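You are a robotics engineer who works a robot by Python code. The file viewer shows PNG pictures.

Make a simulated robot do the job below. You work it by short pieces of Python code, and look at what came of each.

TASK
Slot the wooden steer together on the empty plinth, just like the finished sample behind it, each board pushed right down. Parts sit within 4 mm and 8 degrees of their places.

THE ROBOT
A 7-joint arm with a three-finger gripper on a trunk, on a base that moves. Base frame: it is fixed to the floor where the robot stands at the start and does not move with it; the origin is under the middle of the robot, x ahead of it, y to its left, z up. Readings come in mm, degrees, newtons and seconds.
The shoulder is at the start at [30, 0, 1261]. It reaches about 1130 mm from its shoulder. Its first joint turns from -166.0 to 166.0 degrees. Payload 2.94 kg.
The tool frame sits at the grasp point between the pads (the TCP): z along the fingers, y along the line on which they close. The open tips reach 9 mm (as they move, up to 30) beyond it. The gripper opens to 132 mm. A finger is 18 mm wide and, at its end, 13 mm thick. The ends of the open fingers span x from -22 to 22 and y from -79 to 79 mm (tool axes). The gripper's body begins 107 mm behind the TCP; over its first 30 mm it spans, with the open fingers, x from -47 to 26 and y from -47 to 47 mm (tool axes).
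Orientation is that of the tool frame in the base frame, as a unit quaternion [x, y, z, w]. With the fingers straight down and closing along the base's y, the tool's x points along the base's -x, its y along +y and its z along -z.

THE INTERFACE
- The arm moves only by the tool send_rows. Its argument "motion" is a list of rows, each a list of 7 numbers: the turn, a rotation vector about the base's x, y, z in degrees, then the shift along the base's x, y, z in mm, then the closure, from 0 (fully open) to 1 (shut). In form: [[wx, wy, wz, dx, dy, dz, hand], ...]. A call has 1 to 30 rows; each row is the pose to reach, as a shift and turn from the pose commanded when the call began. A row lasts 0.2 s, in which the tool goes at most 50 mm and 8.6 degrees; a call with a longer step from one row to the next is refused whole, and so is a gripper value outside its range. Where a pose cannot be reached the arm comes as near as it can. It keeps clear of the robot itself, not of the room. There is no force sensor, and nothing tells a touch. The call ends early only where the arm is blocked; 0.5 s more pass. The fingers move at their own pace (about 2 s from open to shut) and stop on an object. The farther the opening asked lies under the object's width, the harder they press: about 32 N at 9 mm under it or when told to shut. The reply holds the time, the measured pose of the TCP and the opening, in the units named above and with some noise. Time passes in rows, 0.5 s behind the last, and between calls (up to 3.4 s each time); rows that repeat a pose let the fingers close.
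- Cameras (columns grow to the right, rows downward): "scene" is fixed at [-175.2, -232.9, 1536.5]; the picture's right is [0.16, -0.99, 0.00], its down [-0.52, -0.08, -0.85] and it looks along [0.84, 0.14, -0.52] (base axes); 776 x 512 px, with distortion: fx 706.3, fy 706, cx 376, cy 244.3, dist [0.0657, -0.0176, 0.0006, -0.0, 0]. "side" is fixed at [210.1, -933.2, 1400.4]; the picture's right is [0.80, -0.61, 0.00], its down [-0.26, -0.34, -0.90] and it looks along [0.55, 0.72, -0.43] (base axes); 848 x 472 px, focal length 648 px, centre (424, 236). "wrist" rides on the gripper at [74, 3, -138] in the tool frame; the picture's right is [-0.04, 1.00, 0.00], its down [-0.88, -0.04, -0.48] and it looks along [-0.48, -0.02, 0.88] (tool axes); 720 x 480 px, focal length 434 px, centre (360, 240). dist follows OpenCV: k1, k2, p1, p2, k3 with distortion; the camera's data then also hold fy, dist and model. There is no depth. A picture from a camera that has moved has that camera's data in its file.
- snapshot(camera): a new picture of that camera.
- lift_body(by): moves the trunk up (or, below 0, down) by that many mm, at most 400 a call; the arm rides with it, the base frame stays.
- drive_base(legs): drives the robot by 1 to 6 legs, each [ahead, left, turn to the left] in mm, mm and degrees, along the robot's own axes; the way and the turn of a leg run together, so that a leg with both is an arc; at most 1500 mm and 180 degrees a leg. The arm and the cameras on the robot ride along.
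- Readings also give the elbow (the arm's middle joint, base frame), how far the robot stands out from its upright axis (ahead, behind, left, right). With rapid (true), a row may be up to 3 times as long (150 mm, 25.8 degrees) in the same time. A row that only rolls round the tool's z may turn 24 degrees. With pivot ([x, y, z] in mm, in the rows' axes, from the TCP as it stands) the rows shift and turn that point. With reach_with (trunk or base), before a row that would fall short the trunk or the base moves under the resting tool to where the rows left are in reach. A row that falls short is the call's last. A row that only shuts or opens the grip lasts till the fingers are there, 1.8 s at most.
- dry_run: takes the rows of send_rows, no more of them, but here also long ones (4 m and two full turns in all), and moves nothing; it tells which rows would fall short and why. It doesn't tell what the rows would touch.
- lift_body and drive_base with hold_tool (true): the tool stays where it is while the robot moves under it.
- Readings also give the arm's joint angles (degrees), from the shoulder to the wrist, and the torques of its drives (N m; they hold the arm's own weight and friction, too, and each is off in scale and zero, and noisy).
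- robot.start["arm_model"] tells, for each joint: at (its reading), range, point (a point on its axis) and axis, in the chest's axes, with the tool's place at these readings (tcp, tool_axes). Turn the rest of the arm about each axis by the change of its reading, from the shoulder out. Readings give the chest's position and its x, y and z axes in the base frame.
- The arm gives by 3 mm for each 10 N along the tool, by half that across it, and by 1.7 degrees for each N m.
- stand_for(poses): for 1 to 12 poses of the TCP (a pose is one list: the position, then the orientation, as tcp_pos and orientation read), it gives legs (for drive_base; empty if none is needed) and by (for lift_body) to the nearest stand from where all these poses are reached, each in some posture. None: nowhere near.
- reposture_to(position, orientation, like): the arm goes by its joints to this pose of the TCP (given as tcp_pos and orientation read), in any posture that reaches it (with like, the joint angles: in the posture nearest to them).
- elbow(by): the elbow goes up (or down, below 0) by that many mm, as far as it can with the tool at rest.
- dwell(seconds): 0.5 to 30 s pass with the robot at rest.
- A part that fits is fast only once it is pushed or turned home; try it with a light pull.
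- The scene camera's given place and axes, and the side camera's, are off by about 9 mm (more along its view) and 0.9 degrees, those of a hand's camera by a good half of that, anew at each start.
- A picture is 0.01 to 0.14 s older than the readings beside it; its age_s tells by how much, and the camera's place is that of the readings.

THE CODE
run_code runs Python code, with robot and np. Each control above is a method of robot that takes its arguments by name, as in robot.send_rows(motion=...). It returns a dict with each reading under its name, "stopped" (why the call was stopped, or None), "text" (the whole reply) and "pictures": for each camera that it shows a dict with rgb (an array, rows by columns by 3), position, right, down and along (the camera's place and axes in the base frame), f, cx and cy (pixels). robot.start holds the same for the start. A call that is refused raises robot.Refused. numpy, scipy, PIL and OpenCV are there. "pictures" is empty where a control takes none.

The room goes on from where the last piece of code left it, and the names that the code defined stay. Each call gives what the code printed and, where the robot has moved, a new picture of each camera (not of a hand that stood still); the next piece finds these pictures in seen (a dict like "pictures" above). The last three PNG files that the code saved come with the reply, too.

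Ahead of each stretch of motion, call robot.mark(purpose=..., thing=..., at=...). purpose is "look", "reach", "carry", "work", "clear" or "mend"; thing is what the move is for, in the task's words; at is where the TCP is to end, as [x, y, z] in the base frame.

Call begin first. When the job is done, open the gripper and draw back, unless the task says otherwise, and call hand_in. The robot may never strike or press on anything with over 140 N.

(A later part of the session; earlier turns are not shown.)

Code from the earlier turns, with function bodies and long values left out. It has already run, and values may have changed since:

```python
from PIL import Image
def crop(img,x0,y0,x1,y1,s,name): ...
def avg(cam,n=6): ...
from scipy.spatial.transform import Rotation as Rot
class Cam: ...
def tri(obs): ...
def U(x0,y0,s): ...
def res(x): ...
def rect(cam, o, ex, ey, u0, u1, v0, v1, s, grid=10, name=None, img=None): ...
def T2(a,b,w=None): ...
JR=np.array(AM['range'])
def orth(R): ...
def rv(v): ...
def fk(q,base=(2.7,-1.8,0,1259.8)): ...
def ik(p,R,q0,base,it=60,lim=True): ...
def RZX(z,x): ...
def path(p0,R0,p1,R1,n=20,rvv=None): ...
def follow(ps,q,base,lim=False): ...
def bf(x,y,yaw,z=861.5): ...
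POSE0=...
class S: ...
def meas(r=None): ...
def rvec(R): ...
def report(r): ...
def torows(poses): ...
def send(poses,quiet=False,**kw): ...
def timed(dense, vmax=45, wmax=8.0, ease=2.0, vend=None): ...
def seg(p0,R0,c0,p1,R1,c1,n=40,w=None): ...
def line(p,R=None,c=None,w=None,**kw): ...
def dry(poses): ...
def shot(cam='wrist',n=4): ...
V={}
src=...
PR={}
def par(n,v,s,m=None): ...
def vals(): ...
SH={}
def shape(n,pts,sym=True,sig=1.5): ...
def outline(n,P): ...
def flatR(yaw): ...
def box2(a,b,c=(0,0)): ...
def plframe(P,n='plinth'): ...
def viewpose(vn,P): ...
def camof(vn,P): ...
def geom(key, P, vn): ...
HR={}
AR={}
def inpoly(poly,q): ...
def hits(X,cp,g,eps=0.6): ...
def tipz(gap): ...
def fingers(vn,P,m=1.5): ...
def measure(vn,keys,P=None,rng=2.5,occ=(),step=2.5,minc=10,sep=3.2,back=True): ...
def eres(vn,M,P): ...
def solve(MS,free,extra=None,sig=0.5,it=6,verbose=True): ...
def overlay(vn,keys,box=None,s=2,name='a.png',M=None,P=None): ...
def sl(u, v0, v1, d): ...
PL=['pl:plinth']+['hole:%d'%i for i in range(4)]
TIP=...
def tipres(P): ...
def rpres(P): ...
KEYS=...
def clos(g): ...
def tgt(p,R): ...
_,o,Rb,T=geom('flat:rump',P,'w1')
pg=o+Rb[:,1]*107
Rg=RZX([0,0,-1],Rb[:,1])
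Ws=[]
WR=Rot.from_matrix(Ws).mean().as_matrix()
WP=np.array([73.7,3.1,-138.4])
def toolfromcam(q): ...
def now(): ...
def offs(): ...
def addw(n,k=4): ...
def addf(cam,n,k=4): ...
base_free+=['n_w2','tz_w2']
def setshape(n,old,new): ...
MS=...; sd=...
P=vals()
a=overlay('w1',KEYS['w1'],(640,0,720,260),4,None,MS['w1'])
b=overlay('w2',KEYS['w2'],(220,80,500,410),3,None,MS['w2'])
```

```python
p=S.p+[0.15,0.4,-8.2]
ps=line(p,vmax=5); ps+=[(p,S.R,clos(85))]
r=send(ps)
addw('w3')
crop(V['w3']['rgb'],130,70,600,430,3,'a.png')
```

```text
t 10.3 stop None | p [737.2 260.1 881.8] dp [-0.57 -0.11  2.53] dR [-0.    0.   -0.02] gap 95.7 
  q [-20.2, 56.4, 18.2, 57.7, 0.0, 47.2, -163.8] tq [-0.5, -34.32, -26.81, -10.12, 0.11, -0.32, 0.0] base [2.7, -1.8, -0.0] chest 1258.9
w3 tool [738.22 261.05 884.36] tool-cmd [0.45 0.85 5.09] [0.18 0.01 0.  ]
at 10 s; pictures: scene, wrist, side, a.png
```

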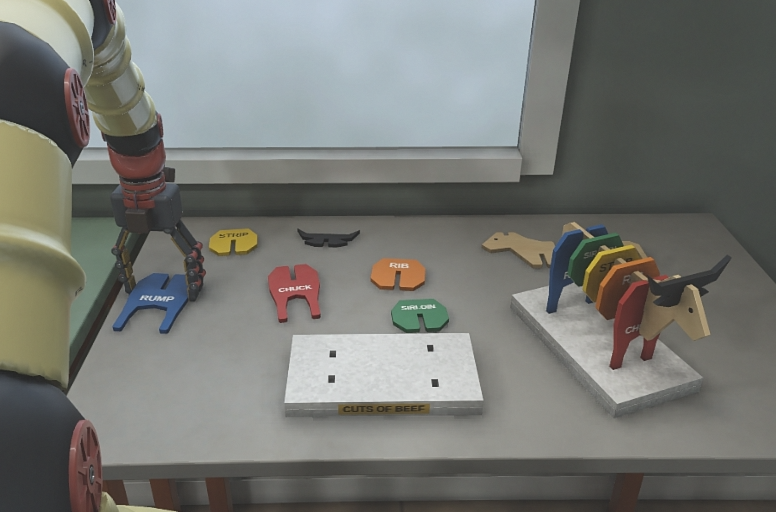

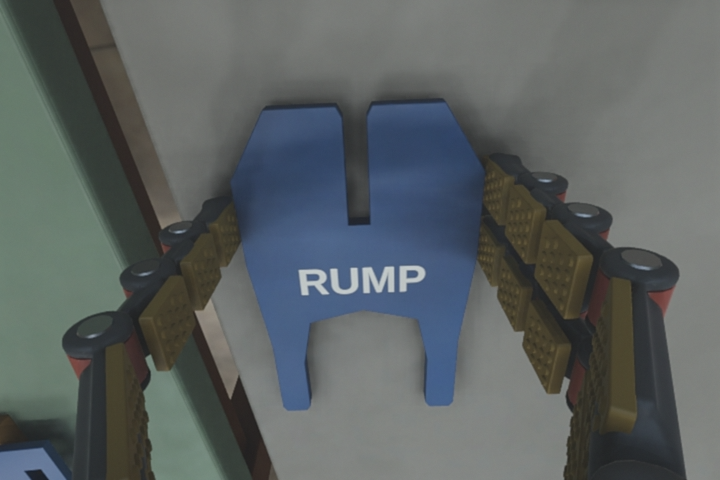

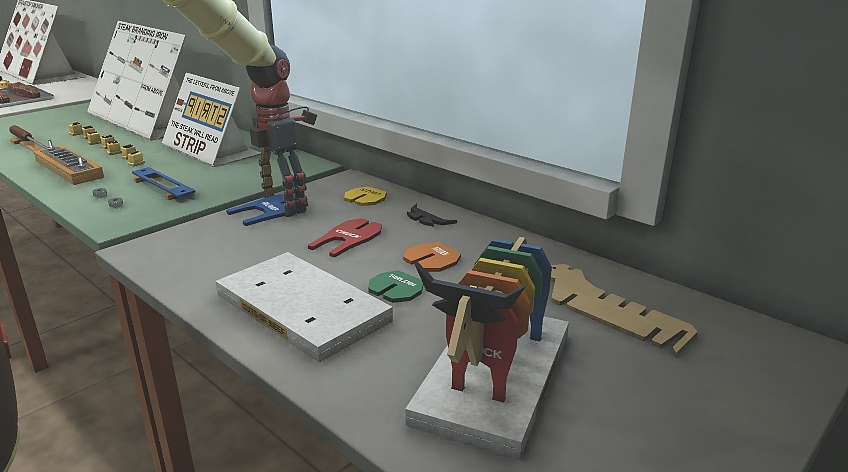

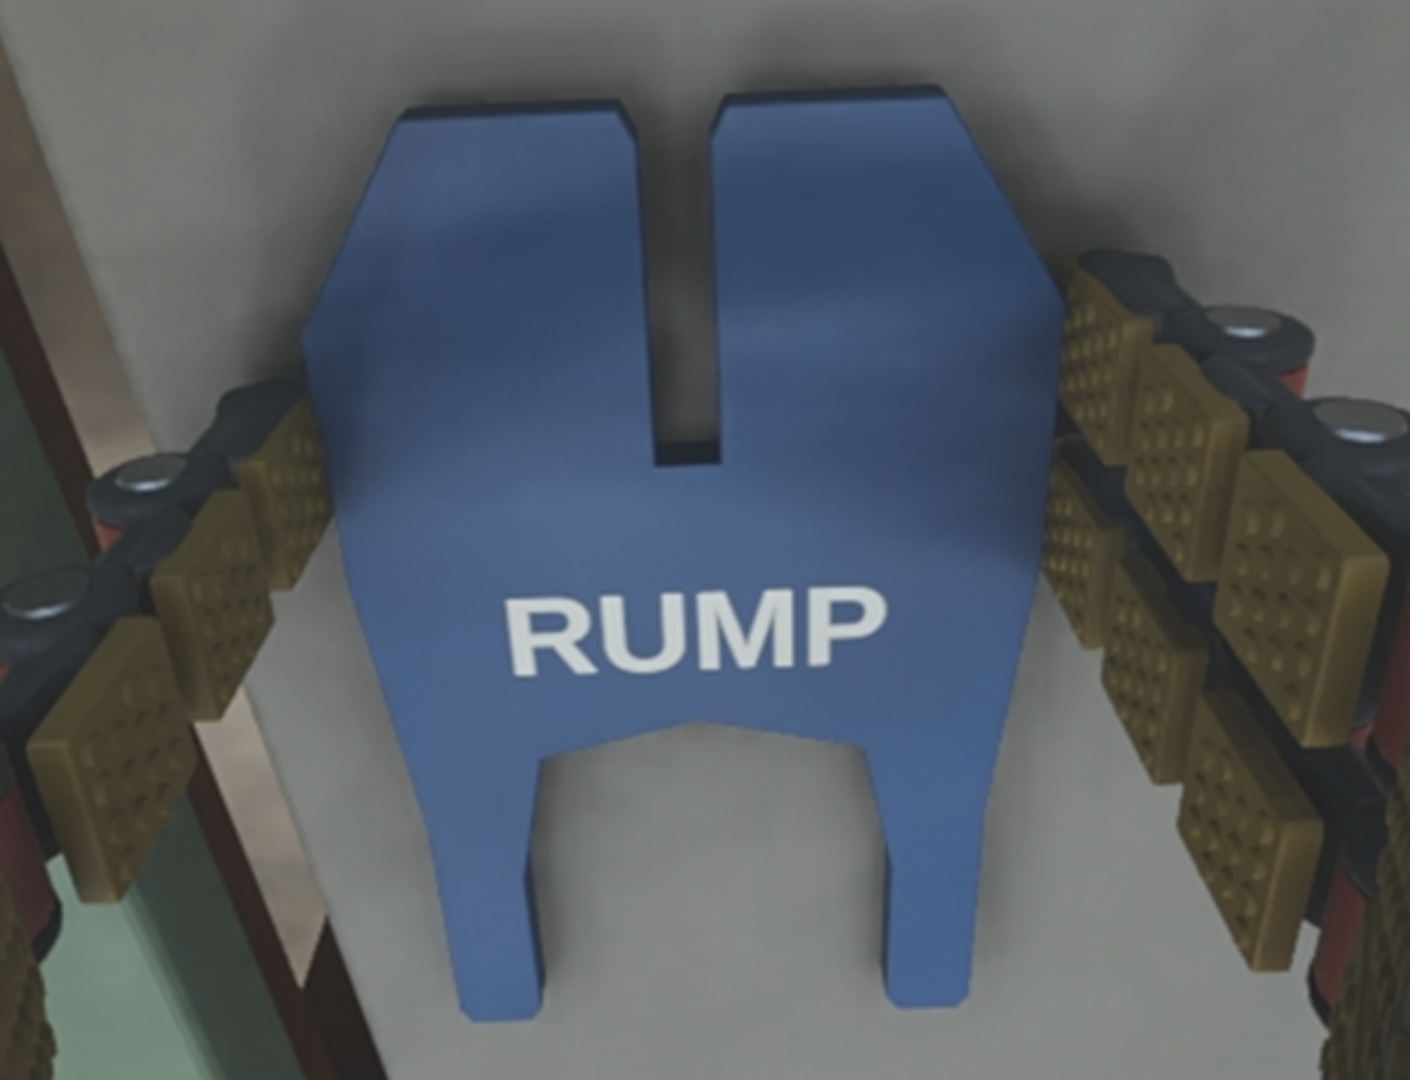

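```python
def inhand(tag,name,vn,pose=None,verbose=True,rngs=(5,3,2,1.5)):
    # start from a known world pose of the board
    P=vals(); p,R=viewpose(vn,P)
    o,Rb=pose if pose is not None else geom('flat:'+name,P,vn)[1:3]
    Rr=R.T@Rb; R0=np.round(Rr); R0=R0 if abs(np.linalg.det(R0)-1)<1e-6 else Rr
    k=name+':'+tag; HR[k]=R0; par('h_'+k,np.r_[(o-p)@R,rvec(Rr@R0.T)],[5,5,5,3,3,3])
    return refit('hand:'+k,vn,rngs,verbose)
def refit(key,vn,rngs=(4,2,1.5),verbose=True,occ=()):
    pn={'hand':'h_','set':'a_','flat':'p_'}[key.split(':')[0]]+key.split(':',1)[1]
    for g in rngs:
        M=measure(vn,[key],rng=g,occ=occ); sd=solve({vn:M},[pn],verbose=False)
    if verbose: print(key,vn,PR[pn][0],'sd',sd[pn],'n',len(M[key]),'res',round(float(np.median(np.abs(eres(vn,M,vals())))),2))
    return M
M=inhand('a','rump','w3')
wz=U(130,70,3)
P=vals(); c=camof('w3',P); p,R=viewpose('w3',P)
for x,uv in [(22,wz(1122,322)),(4,wz(1097,463)),(-4,wz(1098,532)),(-22,wz(1085,645)),(9,wz(262,462)),(-9,wz(285,588))]:
    print(x,(c.onplane(uv,p+R@[x,0,0],R[:,0])-p)@R)
c=camof('w2',P); p,R=viewpose('w2',P)
for x,uv in [(22,(1044,359)),(4,(1026,454)),(-4,(1026,501)),(-22,(1012,577)),(9,(404,455)),(-9,(422,541))]:
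    print(x,(c.onplane(np.array(uv)/2,p+R@[x,0,0],R[:,0])-p)@R)
print(S.last['chest position'],S.last['chest axes'])
```

```text
hand:rump:a w3 [-106.91    0.09   17.16   -0.15   -0.06   -0.11] sd [0.02 0.03 0.06 0.08 0.06 0.02] n 465 res 0.13
22 [22.   49.21 -0.2 ]
4 [ 4.   48.66  0.79]
-4 [-4.   48.94 -1.73]
-22 [-22.    49.9    0.69]
9 [  9.   -49.66  -0.75]
-9 [ -9.   -50.64   0.44]
22 [22.   54.34 -2.83]
4 [ 4.   54.   -1.78]
-4 [-4.   54.19 -4.42]
-22 [-22.    54.6   -1.95]
9 [  9.   -54.32  -3.1 ]
-9 [ -9.   -55.05  -2.4 ]
[7.7, 3.2, 1258.9] [[1.0, 0.0, -0.0056], [0.0, 1.0, -0.0028], [0.0056, 0.0028, 1.0]]
at 10 s; pictures: none, as the robot has not moved
```

```python
src=src.replace("o,R=plframe(P); h=P['a_'+key[4:]]","o,R=plframe(P,'sample' if key.endswith(':s') else 'plinth'); h=P['a_'+key[4:]]")
import re
g0=src.index('def geom('); g1=src.index('HR={};AR={}'); exec(src[g0:g1])
RX=np.array([[0,0,-1],[-1,0,0],[0,1,0.]])     # cross boards, face to the head
RS=np.array([[1,0,0],[0,0,-1],[0,1,0.]])      # spine, face to the near side
def setp(k,o,R0,sig=(2,2,3,.3,.3,.3)): AR[k]=R0; par('a_'+k,np.r_[o,0,0,0],sig)
T=7.45
for n,u,w in [('rump',70.3,-12),('chuck',-70.3,-12),('rib',-35.2,106),('strip',0,106),('sirloin',35.2,106),('horns',-122,156)]: setp(n+':s',[u-T/2,0,w],RX)
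setp('spine:s',[0,-T/2,56],RS)
SK=['set:%s:s'%n for n in POSE0]
for g in [2.5,2,1.5]:
    Ms={vn:measure(vn,SK,rng=g,occ=['pl:sample']) for vn in ['scene1','side1','w0']}
    sd=solve(Ms,['a_%s:s'%n for n in POSE0])
for n in POSE0: print(n,PR['a_%s:s'%n][0],sd['a_%s:s'%n][:3])
print(np.round(outline('spine',vals()),1).tolist())
a=overlay('scene1',SK,(530,205,750,385),4,None); b=overlay('side1',SK,(400,230,570,410),4,None)
Image.fromarray(np.hstack([a,b])).save('a.png')
src2=r'''
def bez(pts,n=60):
    pts=np.array(pts,float); t=np.linspace(0,1,n+1)[:,None,None]; q=np.broadcast_to(pts,(n+1,)+pts.shape)
    while q.shape[1]>1: q=q[:,:-1]*(1-t)+q[:,1:]*t
    return q[:,0]
def ss(t,a,b):
    x=np.clip((t-a)/(b-a),0,1); return x*x*(3-2*x)
def curve(pts,R1,c1=None,rt=(0,1),ct=(0,1),roll=0,n=80,R0=None,c0=None):
    # roll: extra explicit turn about the tool's z (degrees), the rest by the shortest turn
    R0=S.R if R0 is None else R0; c0=S.c if c0 is None else c0; c1=c0 if c1 is None else c1
    w=rvec(R1@rv([0,0,-roll])@R0.T); X=bez(pts,n); out=[]
    for i,t in enumerate(np.linspace(0,1,n+1)):
        s=ss(t,*rt); out.append((X[i],rv(w*s)@R0@rv([0,0,roll*s]),c0+(c1-c0)*ss(t,*ct)))
    return out
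def grid3(x,y,z,d=8):
    a=[np.linspace(l,h,max(2,int((h-l)/d)+1)) for l,h in (x,y,z)]; return np.stack(np.meshgrid(*a),-1).reshape(-1,3)
BODY=np.vstack([grid3((-27,27),(-47,47),(-175,-107)),grid3((-47,-27),(-25,25),(-165,-115)),grid3((55,95),(-13,19),(-170,-125)),grid3((-42,42),(-42,42),(-300,-175),14)])
def handpts(gap):
    g=gap/2; z=tipz(gap); o=[BODY]
    for sg,xm in((1,22),(-1,9)):
        o+=[grid3((-xm,xm),(g,g+13),(z-18,z),4)*[1,sg,1],grid3((-xm-2,xm+2),(g,g+19),(z-80,z-18),5)*[1,sg,1]]
    return np.vstack(o)
def boardpts(key):
    P=vals(); n=key.split(':')[1]; h=P['h_'+key[5:]]; R=rv(h[3:])@HR[key[5:]]; poly=outline(n,P)
    q=np.vstack([np.linspace(a,b,max(2,int(np.linalg.norm(b-a)/5))) for a,b in zip(poly,np.roll(poly,-1,0))])
    return np.vstack([h[:3]+np.c_[q,w*np.ones(len(q))]@R.T for w in(0,-P['T'][0])])
def sdist(X,g):
    poly,o,R,T=g; a=(X-o)@R; A=poly; e=np.roll(poly,-1,0)-poly; d=a[:,None,:2]-A
    t=np.clip((d*e).sum(-1)/(e*e).sum(-1),0,1); d2=np.linalg.norm(d-t[...,None]*e,axis=-1).min(1)*np.where(inpoly(poly,a[:,:2]),-1,1)
    dz=np.abs(a[:,2]+T/2)-T/2
    return np.where((d2>0)|(dz>0),np.hypot(np.maximum(d2,0),np.maximum(dz,0)),np.maximum(d2,dz))
def check(poses,held=None,obs=(),gap=None,q0=None):
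    P=vals(); G={k:geom(k,P,None) for k in ['pl:plinth','pl:sample']+SK+list(obs)}; best={}
    ex=rv([0,0,10])@[1,0,0]; ey=rv([0,0,10])@[0,1,0]; B=boardpts(held) if held else None
    for i,(p,R,c) in enumerate(poses):
        for nm,X in(('hand',handpts(gap or 132.2*(1-c))),('held',B)):
            if X is None: continue
            X=p+X@R.T; xr=X@ex; d={'table':np.hypot(np.maximum(415-xr,0),X[:,2]-P['zt'][0]).min() if xr.min()<415 else (X[:,2]-P['zt'][0]).min(),
              'sill':np.hypot(np.maximum(999-xr,0),np.maximum(np.abs(X[:,2]-975)-25,0)).min(),'wall':(1026-xr).min()}
            for k,g in G.items():
                near=np.linalg.norm(X-g[1],axis=1)<260
                if near.any(): d[k]=sdist(X[near],g).min()
            for k,v in d.items():
                if v<best.get((nm,k),(1e9,))[0]: best[(nm,k)]=(round(float(v),1),i)
    print(len(poses),'rows; close:',{k:v for k,v in best.items() if v[0]<35})
    b=S.last['robot x, y, heading']; base=(b[0],b[1],b[2],S.last['chest position'][2])
    qs,es=follow([(p,R) for p,R,c in poses],S.last['joint angles'] if q0 is None else q0,base)
    print(' q end',qs[-1],'\n margin',np.minimum(qs-JR[:,0],JR[:,1]-qs).min(0),'err',es.max().round(2),'max step',np.abs(np.diff(qs,axis=0)).max(0) if len(qs)>1 else '')
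    return qs
def toolfor(key,o,Rb):
    # tool pose that puts the held board at (o,Rb)
    h=PR['h_'+key[5:]][0]; R=Rb@(rv(h[3:])@HR[key[5:]]).T; return o-R@h[:3],R
def inpl(o,R0,P=None):
    po,Rp=plframe(P or vals()); return po+Rp@np.array(o,float),Rp@R0
'''
open('/workdir/plan.py','w').write(src2); exec(src2)
S.off=np.array([-0.2,0,2.5])
pt,Rt=toolfor('hand:rump:a',*inpl([70.2-T/2,0,16],RX)); pt=pt-S.off; print(pt)
ps=timed(curve([S.p,S.p+[0,0,150],S.p+[-60,-100,190],pt+[0,60,70],pt+[0,0,50],pt],Rt,rt=(0.06,0.9)))
check(ps,'hand:rump:a',['flat:chuck','flat:strip'],96); dry(ps)
```

```text
{'scene1': (523, 0.18), 'side1': (351, 0.27), 'w0': (442, 0.86)}
{'scene1': (529, 0.18), 'side1': (376, 0.24), 'w0': (383, 0.65)}
{'scene1': (524, 0.19), 'side1': (379, 0.24), 'w0': (339, 0.52)}
rump [ 66.57  -0.15 -11.73  -0.21  -0.37  -0.11] [0.32 0.25 0.22]
chuck [-73.94  -0.27 -11.54  -0.11  -0.19  -0.09] [0.16 0.15 0.25]
rib [-39.39   0.31 106.73  -0.14  -0.41  -0.1 ] [0.17 0.16 0.16]
sirloin [ 30.42   0.61 106.31  -0.09  -0.18  -0.14] [0.25 0.18 0.25]
strip [ -4.3    0.43 106.28   0.    -0.4   -0.2 ] [0.24 0.2  0.24]
horns [-125.91    0.34  158.01   -0.05    0.07   -0.03] [0.13 0.16 0.11]
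spine [ 0.4  -4.05 56.23 -0.14  0.03 -0.11] [0.12 0.15 0.11]
[[-92.7, 0.0], [-76.9, 0.0], [-75.0, 4.0], [-75.0, 37.0], [-66.4, 37.0], [-66.4, 4.0], [-64.1, 0.0], [64.1, 0.0], [67.1, 4.0], [67.1, 37.0], [74.5, 37.0], [74.5, 4.0], [76.9, 0.0], [91.5, 0.0], [97.0, 56.4], [104.4, 56.4], [104.6, 3.2], [114.6, -5.8], [114.6, 66.4], [101.2, 78.9], [41.7, 78.9], [39.3, 75.0], [39.3, 50.6], [30.9, 50.6], [30.9, 75.0], [28.9, 78.9], [6.4, 78.9], [4.2, 75.0], [4.2, 50.6], [-4.4, 50.6], [-4.4, 75.0], [-6.4, 78.9], [-28.9, 78.9], [-31.1, 75.0], [-31.1, 50.6], [-40.0, 50.6], [-40.0, 75.0], [-41.7, 78.9], [-61.8, 78.9], [-86.8, 92.0], [-106.4, 113.0], [-115.6, 113.0], [-117.6, 110.0], [-117.6, 101.0], [-126.4, 101.0], [-126.4, 110.0], [-128.4, 113.0], [-139.3, 113.0], [-172.8, 69.1], [-158.8, 50.8], [-123.0, 58.3]]
[ 593.82 -178.56 1003.87]
19 rows; close: {('hand', 'table'): (9.4, 0), ('held', 'table'): (7.8, 0), ('held', 'pl:plinth'): (13.5, 18)}
 q end [ -9.36  37.24  56.42  68.47 -90.75  89.73 -17.92] 
 margin [141.99  60.55  38.58  54.46  73.25  25.22   7.87] err 0.02 max step [ 2.95  7.57  3.99  6.9  11.91  5.86 15.05]
every row is in reach
at 10 s; pictures: scene, wrist, side, a.png
```

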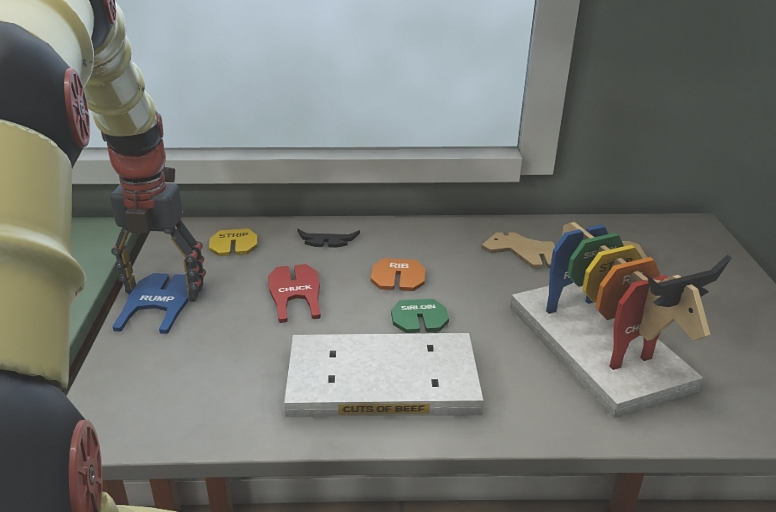

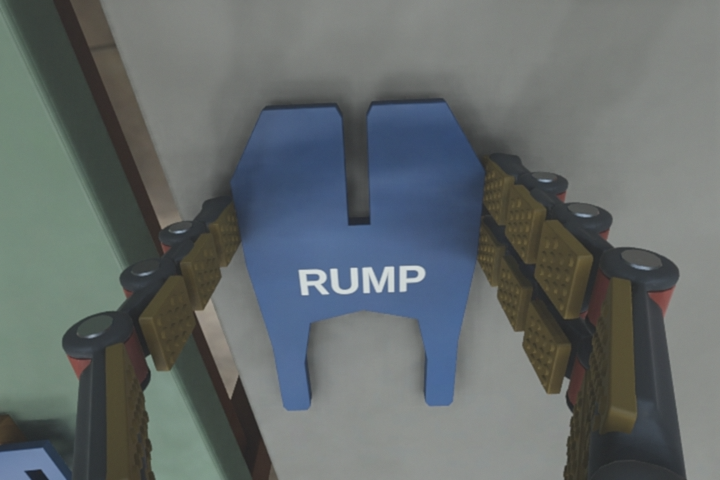

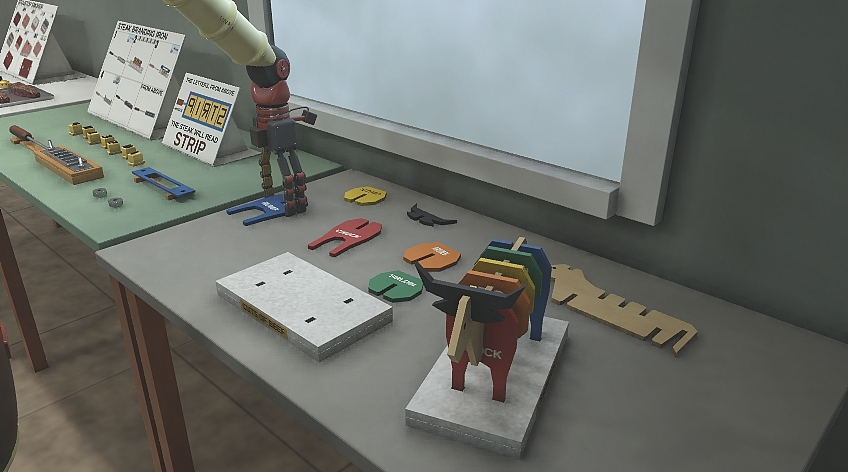

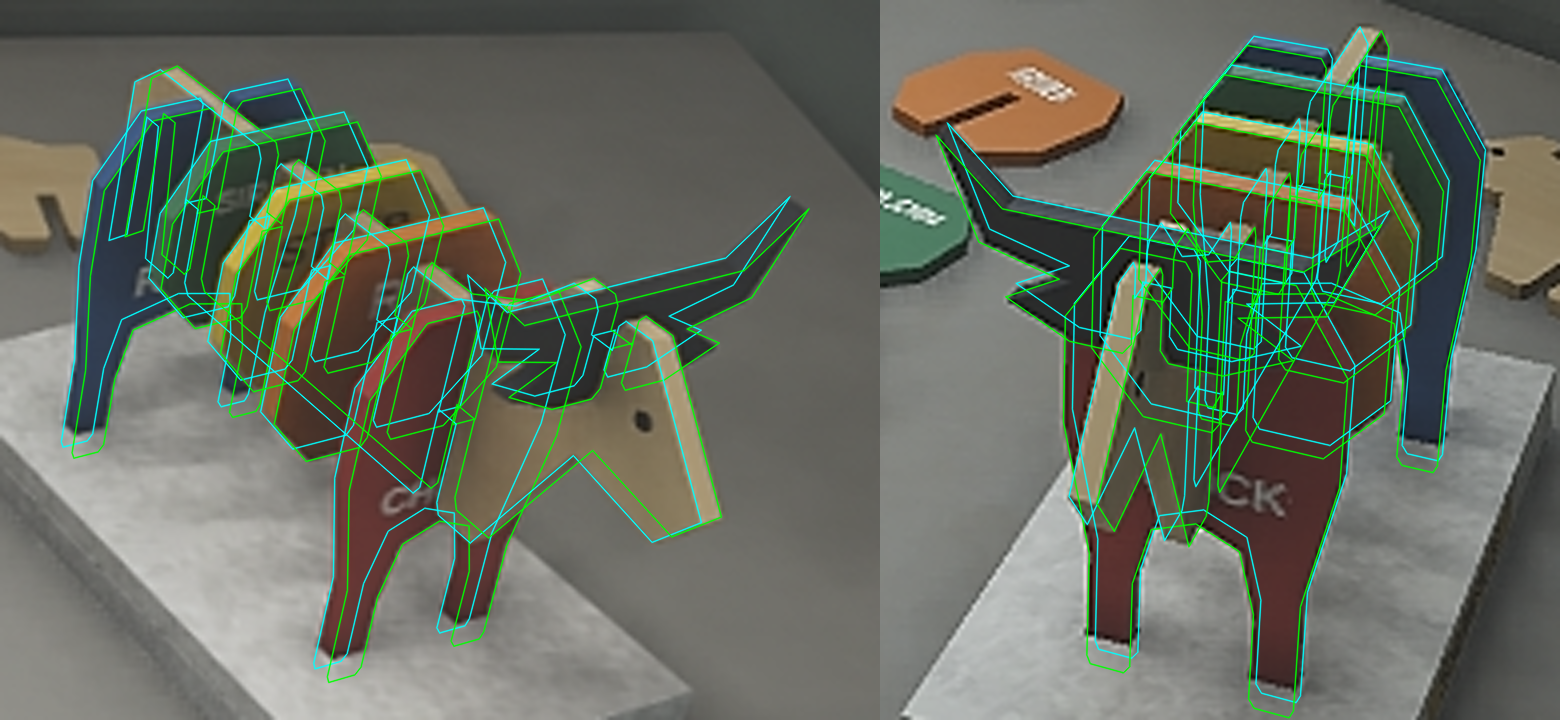

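```python
ps=timed(curve([S.p,S.p+[0,0,150],S.p+[-60,-100,190],pt+[0,60,70],pt+[0,0,50],pt],Rt,rt=(0.06,0.9)),vmax=38,wmax=7,ease=3)
robot.mark(purpose='carry',thing='rump board',at=[float(pt[0]),float(pt[1]),float(pt[2]-26)])
r=send(ps)
addw('w4'); addf('scene','scene4'); addf('side','side4')
M=refit('hand:rump:a','w4')
overlay('w4',['hand:rump:a']+PL,None,2,'a.png');
```

```text
t 15.3 stop None | p [ 594.8 -179.  1006.2] dp [ 0.98 -0.44  2.33] dR [-0.12 -0.07 -0.24] gap 84.6 
  q [-9.3, 36.4, 56.5, 69.4, -90.7, 89.9, -17.3] tq [-0.14, -27.89, -23.23, -6.0, -0.36, 1.66, -0.17] base [2.7, -1.8, -0.0] chest 1259.6
w4 tool [ 594.32 -180.08 1006.61] tool-cmd [ 0.5  -1.52  2.74] [-0.07  0.01 -0.12]
hand:rump:a w4 [-105.91   -0.71   12.47    0.49   -1.23    0.7 ] sd [0.09 0.19 0.12 0.18 0.15 0.11] n 57 res 0.37
at 15 s; pictures: scene, wrist, side, a.png
```

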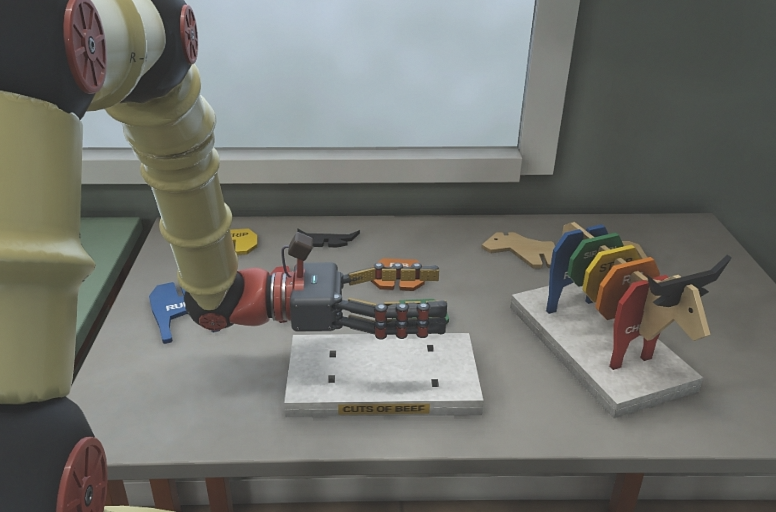

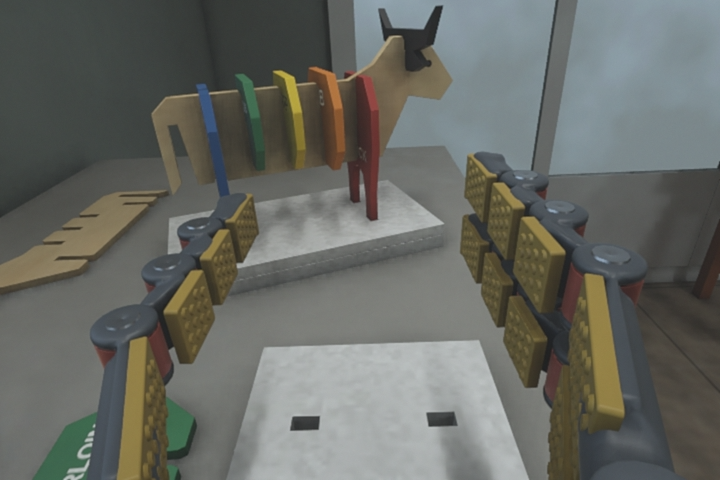

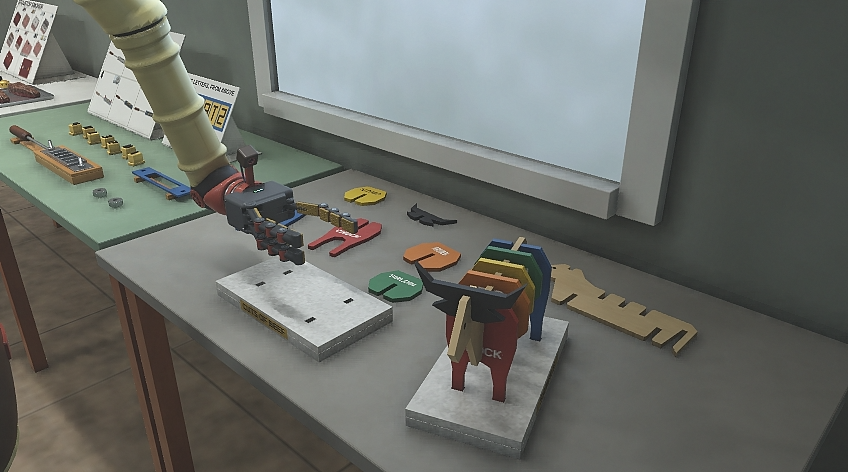

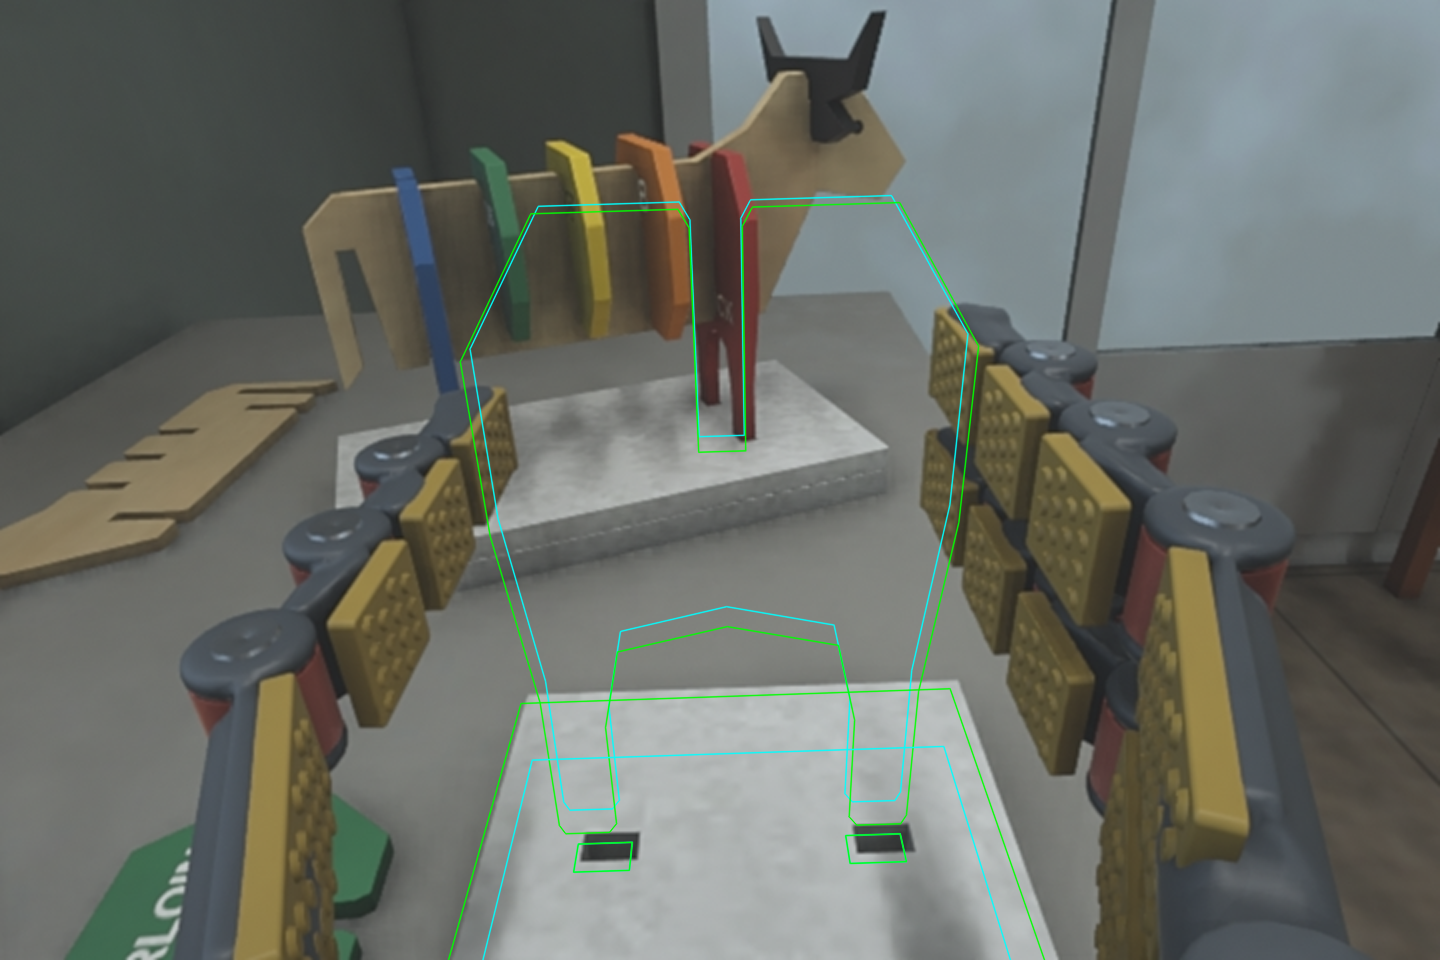

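```python
ims=[]
for vn in ['w2','w3','w4']:
    P=vals(); c=camof(vn,P); p,R=viewpose(vn,P)
    a=rect(c,p+R@[22,0,0],R[:,1],-R[:,2],35,75,-30,60,9,5)
    b=rect(c,p+R@[9,0,0],R[:,1],-R[:,2],-75,-35,-30,60,9,5)
    ims.append(np.hstack([b,a]))
Image.fromarray(np.hstack(ims[:2])).save('a.png'); Image.fromarray(ims[2]).save('b.png')
a=rect(camof('scene4',vals()),[0,0,865.3],[0,-1,0],[1,0,0],-330,-80,560,860,2.5,20); b=rect(camof('side4',vals()),[0,0,865.3],[0,-1,0],[1,0,0],-330,-80,560,860,2.5,20)
Image.fromarray(np.hstack([a,b])).save('c.png')
```

```text
at 15 s; pictures: a.png, b.png, c.png
```

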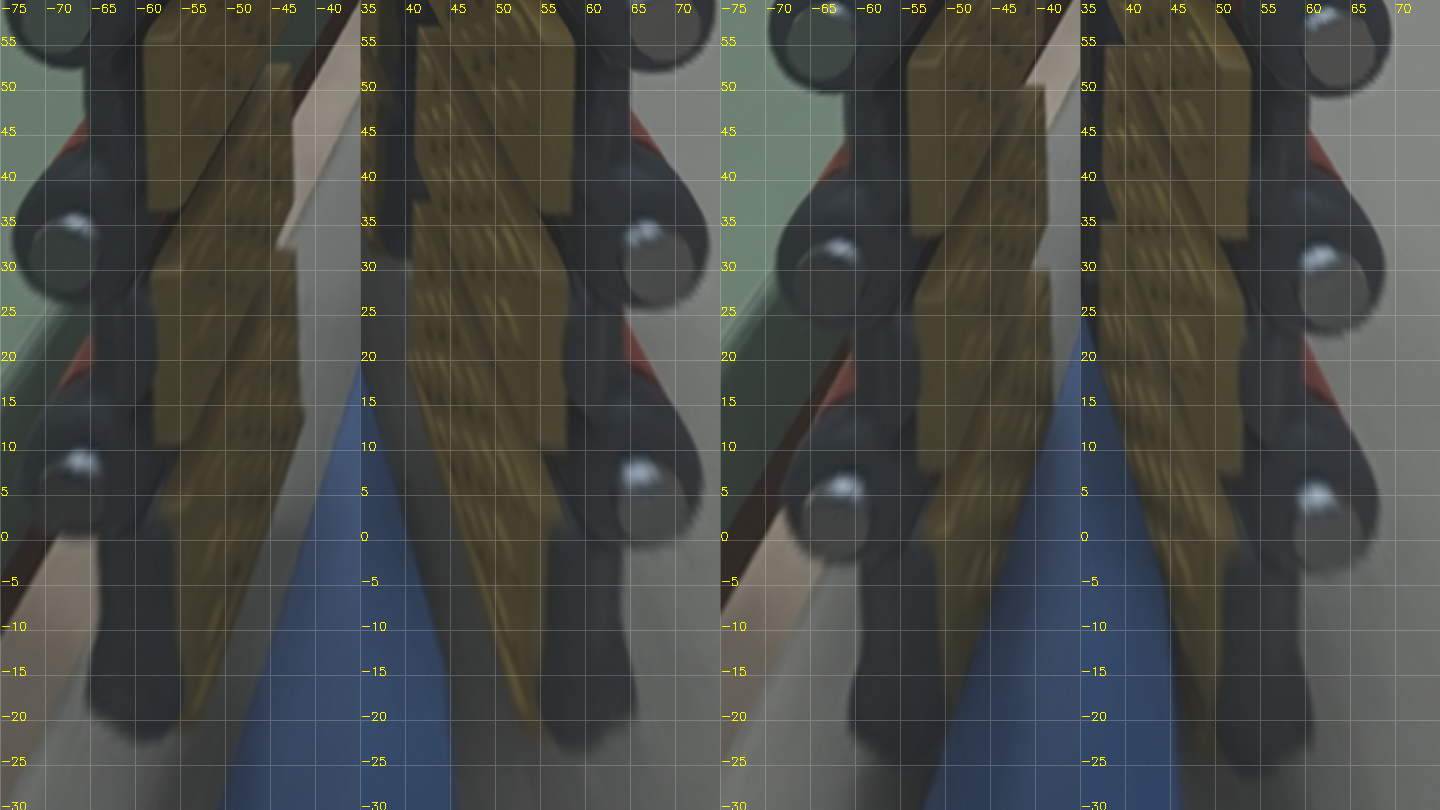

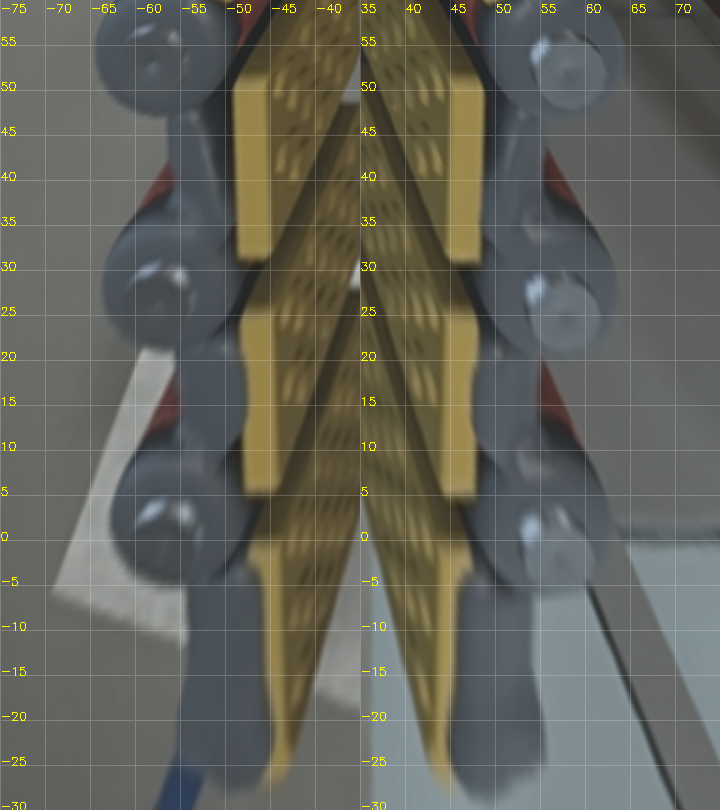

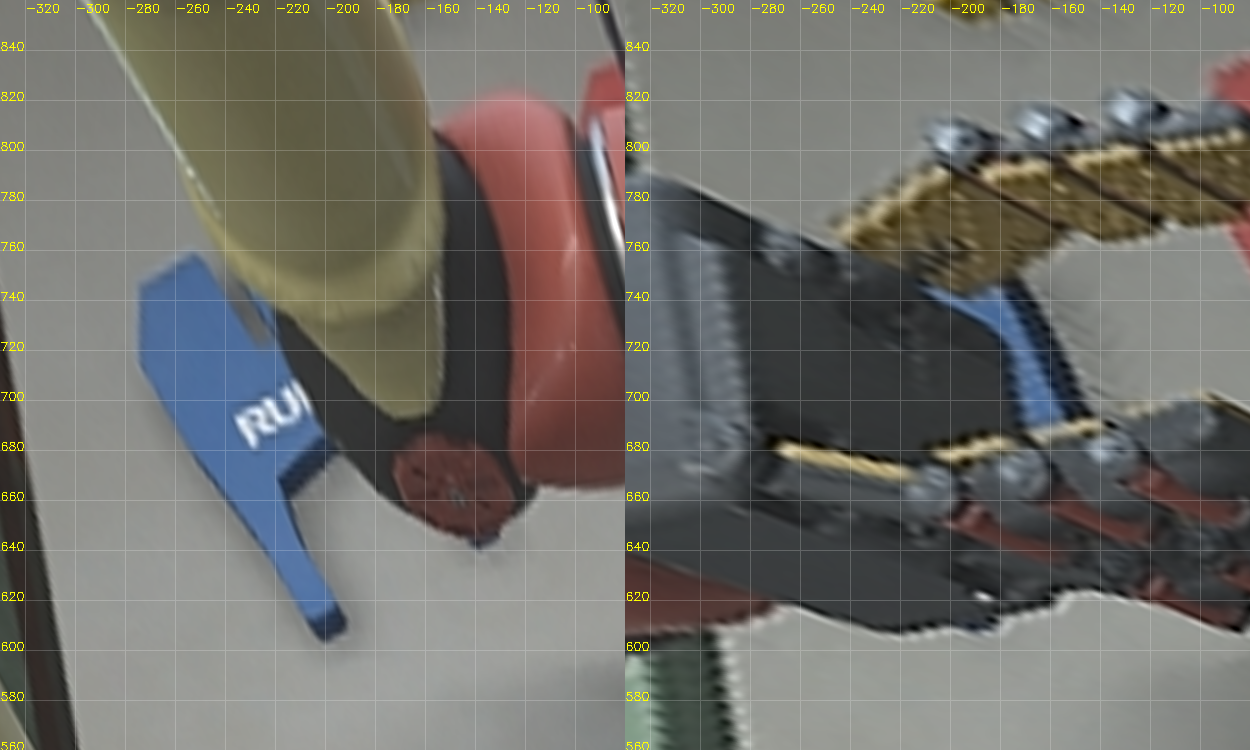

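```python
for k in ['w0','w1','w2','w4']: PR['n_'+k][2][:]=[.7,.7,.7,.15,.15,.15]
wq=U(0,0,2)
def ptres(vn,items,sig=0.7):
    def f(P):
        c=camof(vn,P); r=[]
        for key,uvw,px in items:
            _,o,R,_=geom(key,P,vn); r+=list((c.proj(o+R@np.array(uvw,float))-px)/sig)
        return np.array(r)
    return f
pin=ptres('w4',[('pl:plinth',(130.6,70.4,0),wq(529,695)),('pl:plinth',(130.6,-70.4,0),wq(958,681)),('pl:plinth',(70.2,36.3,0),wq(610,846)),('pl:plinth',(70.2,-36.3,0),wq(882,838)),('pl:sample',(-130.6,70.4,0),wq(887,447)),('pl:sample',(-130.6,-70.4,0),wq(777,361))])
TIP['w4']=[(22,1,wq(935,311)),(4,1,wq(929,394)),(-4,1,wq(925,431)),(-22,1,wq(919,503)),(9,-1,wq(503,389)),(-9,-1,wq(518,466))]; par('tz_w4',26,5)
base_free+=['n_w4','tz_w4']
sd=solve(MS,base_free,[tipres,pin])
KEYS['w4']=PL+['pl:sample','flat:spine','flat:sirloin']+SK
for vn in ['scene1','side1','w0']: KEYS[vn]=list(dict.fromkeys(KEYS[vn]+SK))
allfree=lambda:base_free+['s_'+n for n in POSE0]+['a_%s:s'%n for n in POSE0]
for g in [3,2,1.5,1.5]:
    MS={vn:measure(vn,k,rng=g if vn in('w4','w0') else 1.5) for vn,k in KEYS.items()}
    sd=solve(MS,allfree(),[tipres])
for f in base_free: print(f,PR[f][0],sd[f])
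for n in POSE0: print(n,PR['a_%s:s'%n][0])
overlay('w4',KEYS['w4'],(0,0,560,480),2,'a.png',MS['w4']);
```

```text
{'scene1': (768, 0.11), 'side1': (933, 0.09), 'w0': (297, 0.25), 'w1': (487, 0.1), 'w2': (519, 0.14)}
{'scene1': (1254, 0.12), 'side1': (1284, 0.09), 'w0': (808, 0.6), 'w1': (490, 0.18), 'w2': (518, 0.13), 'w4': (1314, 0.12)}
{'scene1': (1308, 0.11), 'side1': (1307, 0.09), 'w0': (687, 0.4), 'w1': (483, 0.18), 'w2': (518, 0.13), 'w4': (1305, 0.12)}
{'scene1': (1310, 0.11), 'side1': (1309, 0.09), 'w0': (594, 0.31), 'w1': (479, 0.18), 'w2': (517, 0.13), 'w4': (1308, 0.13)}
{'scene1': (1305, 0.11), 'side1': (1310, 0.09), 'w0': (570, 0.28), 'w1': (477, 0.18), 'w2': (517, 0.12), 'w4': (1307, 0.12)}
d_scene [  2.4  -14.22   3.29   0.07   0.56   0.06] [1.21 0.67 1.08 0.03 0.06 0.04]
d_side [ 7.66  0.12  2.14  0.01 -0.41 -0.36] [1.27 0.65 1.28 0.02 0.06 0.03]
d_wrist [-0.34 -0.19 -1.18  0.22  0.12 -0.09] [0.28 0.33 0.52 0.09 0.08 0.05]
n_w0 [-1.52  0.77  1.49  0.33  0.13 -0.05] [0.54 0.56 0.5  0.08 0.09 0.08]
n_w1 [0.58 0.28 0.58 0.1  0.05 0.08] [0.47 0.46 0.42 0.1  0.11 0.08]
zt [858.93] [0.6]
hp [25.86] [0.08]
T [7.79] [0.03]
pdim [130.78  70.42] [0.16 0.09]
hdim [70.41 26.15 36.27  4.44  7.52] [0.12 0.48 0.08 0.05 0.07]
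plinth [ 584.38 -130.23    9.9 ] [0.4  0.46 0.07]
sample [ 708.92 -436.93  120.46] [0.63 0.67 0.07]
tz_w0 [8.46] [0.41]
tz_w1 [17.19] [0.49]
tipin [0.19 0.95] [0.07 0.19]
p_rump [631.61 252.52   4.09] [0.55 0.46 0.08]
p_chuck [697.6   18.13  19.66] [0.6  0.47 0.13]
p_rib [ 851.89 -119.25    3.6 ] [0.92 0.52 0.46]
p_sirloin [ 735.81 -167.94   13.83] [0.68 0.52 0.43]
p_strip [906.93 196.48  16.05] [0.99 0.66 1.04]
p_horns [938.36  27.16   5.91] [0.86 0.77 0.47]
p_spine [ 925.51 -441.54    9.76] [0.78 0.78 0.11]
n_w2 [-0.33 -0.43 -0.38 -0.04  0.11  0.  ] [0.46 0.45 0.41 0.09 0.1  0.08]
tz_w2 [20.07] [0.51]
n_w4 [ 0.86 -0.42 -2.06 -0.05 -0.1   0.12] [0.42 0.53 0.48 0.09 0.06 0.09]
tz_w4 [25.61] [0.55]
rump [ 66.48  -0.31 -11.9   -0.05  -0.11  -0.12]
chuck [-74.49  -0.13 -11.45  -0.05   0.03  -0.13]
rib [-39.19  -0.01 106.59   0.02  -0.02   0.12]
sirloin [ 31.2    0.16 106.28   0.01  -0.21   0.1 ]
strip [ -4.12  -0.31 106.49   0.07  -0.05  -0.05]
horns [-125.67   -0.02  156.91   -0.05    0.13   -0.12]
spine [ 0.08 -4.25 56.67 -0.21  0.06  0.  ]
at 15 s; pictures: a.png
```

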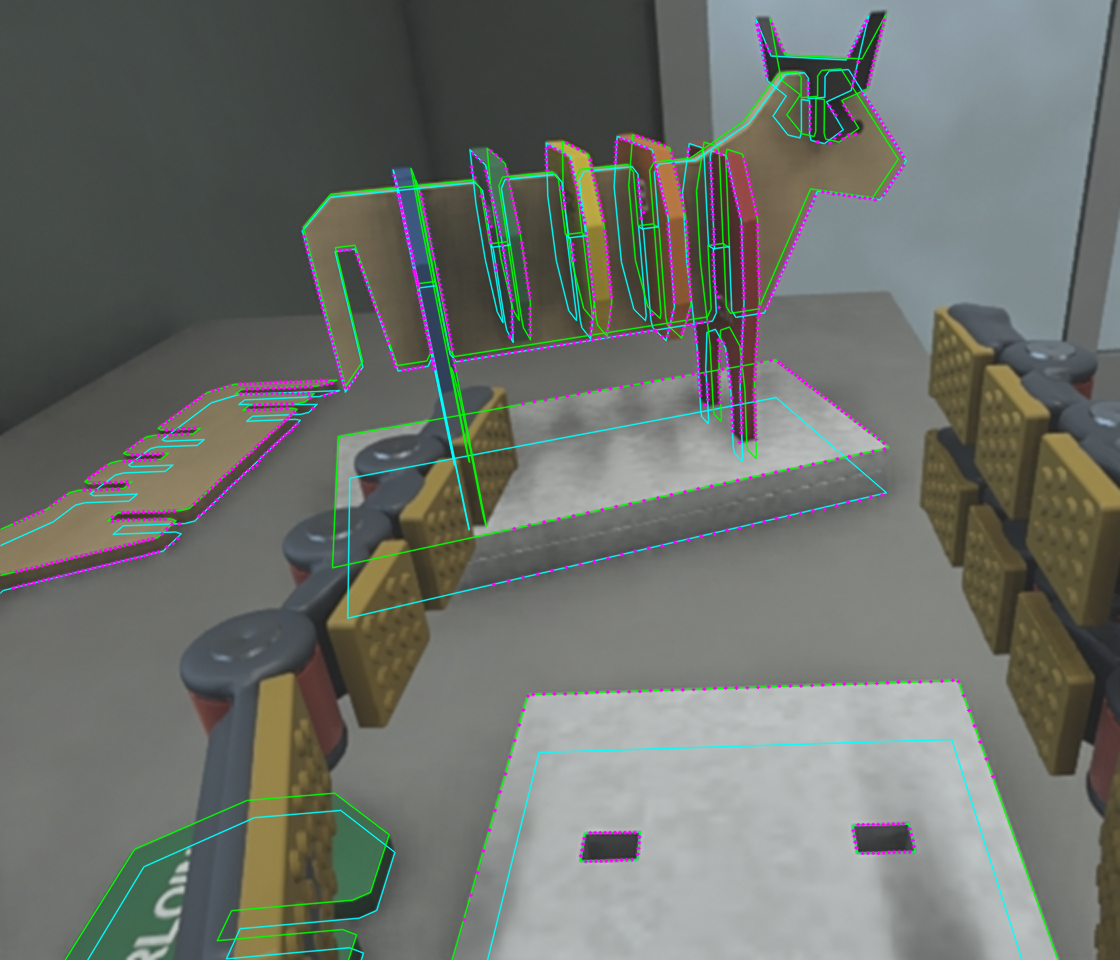

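```python
T=PR['T'][0][0]
# freeze the first rump sighting under another name so that old views stay usable
SH['rump0']=SH['rump']
def retire(n):
    par('p_'+n+'0',PR['p_'+n][0],20); PR['s_'+n+'0']=PR['s_'+n]; SH[n+'0']=SH[n]
for vn in MS: MS[vn].pop('flat:rump',None)
PR['p_rump'][0][:]=PR['p_rump'][1][:]=[631,168,31.5]
o,eu,ev=bf(631,168,31.5)
pg=o+ev*106; pg[2]=PR['zt'][0][0]+60
Rg=RZX([0,0,-1],ev); pgc=pg-S.off
for roll in [150,180,210]:
    ps=timed(curve([S.p,S.p+[0,40,70],S.p+[40,220,90],pgc+[0,0,120],pgc],Rg,clos(112),rt=(0.0,0.9),roll=roll),vmax=45,wmax=8)
    check(ps,None,['flat:chuck','flat:strip'])
```

```text
35 rows; close: {}
 q end [-17.88  38.33  57.39  27.29   0.12  57.15 166.32] 
 margin [146.12  79.67  36.06  25.29  74.3   25.22   5.68] err 0.0 max step [1.45 4.28 0.99 2.26 4.14 3.4  6.66]
35 rows; close: {}
 q end [-17.88  38.51  56.33  28.61   0.12  56.69 166.32] 
 margin [146.12  79.49  36.84  26.61  74.25  25.3    5.68] err 0.0 max step [1.45 4.49 0.97 2.51 3.7  2.61 6.45]
36 rows; close: {}
 q end [-17.88  38.64  55.62  29.48   0.12  56.4  166.32] 
 margin [145.71  79.36  36.73  27.48  74.15  25.37   5.68] err 0.0 max step [1.43 4.96 1.18 2.78 3.1  1.88 6.13]
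at 15 s; pictures: none, as the robot has not moved
```

```python
def torows(poses):
    out=[]; prev=np.zeros(3)
    for p,R,c in poses:
        w=rvec(R@S.R.T); n=np.linalg.norm(w)
        if n>90:
            w2=w*(1-360/n)
            if np.linalg.norm(w2-prev)<np.linalg.norm(w-prev): w=w2
        prev=w; out.append(list(map(float,np.r_[w,p-S.p,c])))
    return out
def fit30(dense,vmax=45,wmax=8.0,ease=2.0):
    k=1.0
    while True:
        ps=timed(dense,vmax*k,wmax*k,ease)
        if len(ps)<=30: return ps,bool(vmax*k>49.5 or wmax*k>8.5)
        k*=1.02
def dry(poses,**kw):
    idx=np.unique(np.linspace(0,len(poses)-1,min(30,len(poses))).round().astype(int))
    r=robot.dry_run(motion=torows([poses[i] for i in idx])); print(r['text']); return 'every row' in r['text']
ps,rap=fit30(curve([S.p,S.p+[0,40,70],S.p+[40,220,90],pgc+[0,0,120],pgc],Rg,clos(112),rt=(0.0,0.9),roll=180))
print(len(ps),rap)
if dry(ps):
    robot.mark(purpose='mend',thing='rump board',at=[float(pg[0]),float(pg[1]),883.])
    r=send(ps,rapid=rap)
    addw('w5'); M=refit('flat:rump','w5',(10,6,3,2,1.5))
    overlay('w5',['flat:rump'],None,2,'a.png',M)
```

```text
30 True
every row is in reach
t 22.3 stop None | p [721.1 222.1 918.3] dp [-0.48 -1.28  1.87] dR [-0.06  0.22 -0.03] gap 111.5 
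  q [-17.9, 36.5, 55.2, 32.9, 0.0, 55.3, 166.4] tq [-0.99, -35.23, -30.79, -12.31, 0.26, -0.12, -0.03] base [2.7, -1.8, -0.0] chest 1259.6
w5 tool [720.61 224.13 919.22] tool-cmd [-0.97  0.74  2.79] [ 0.04  0.3  -0.  ]
flat:rump w5 [631.83 171.42  30.74] sd [0.04 0.04 0.02] n 377 res 0.17
at 22 s; pictures: scene, wrist, side, a.png
```

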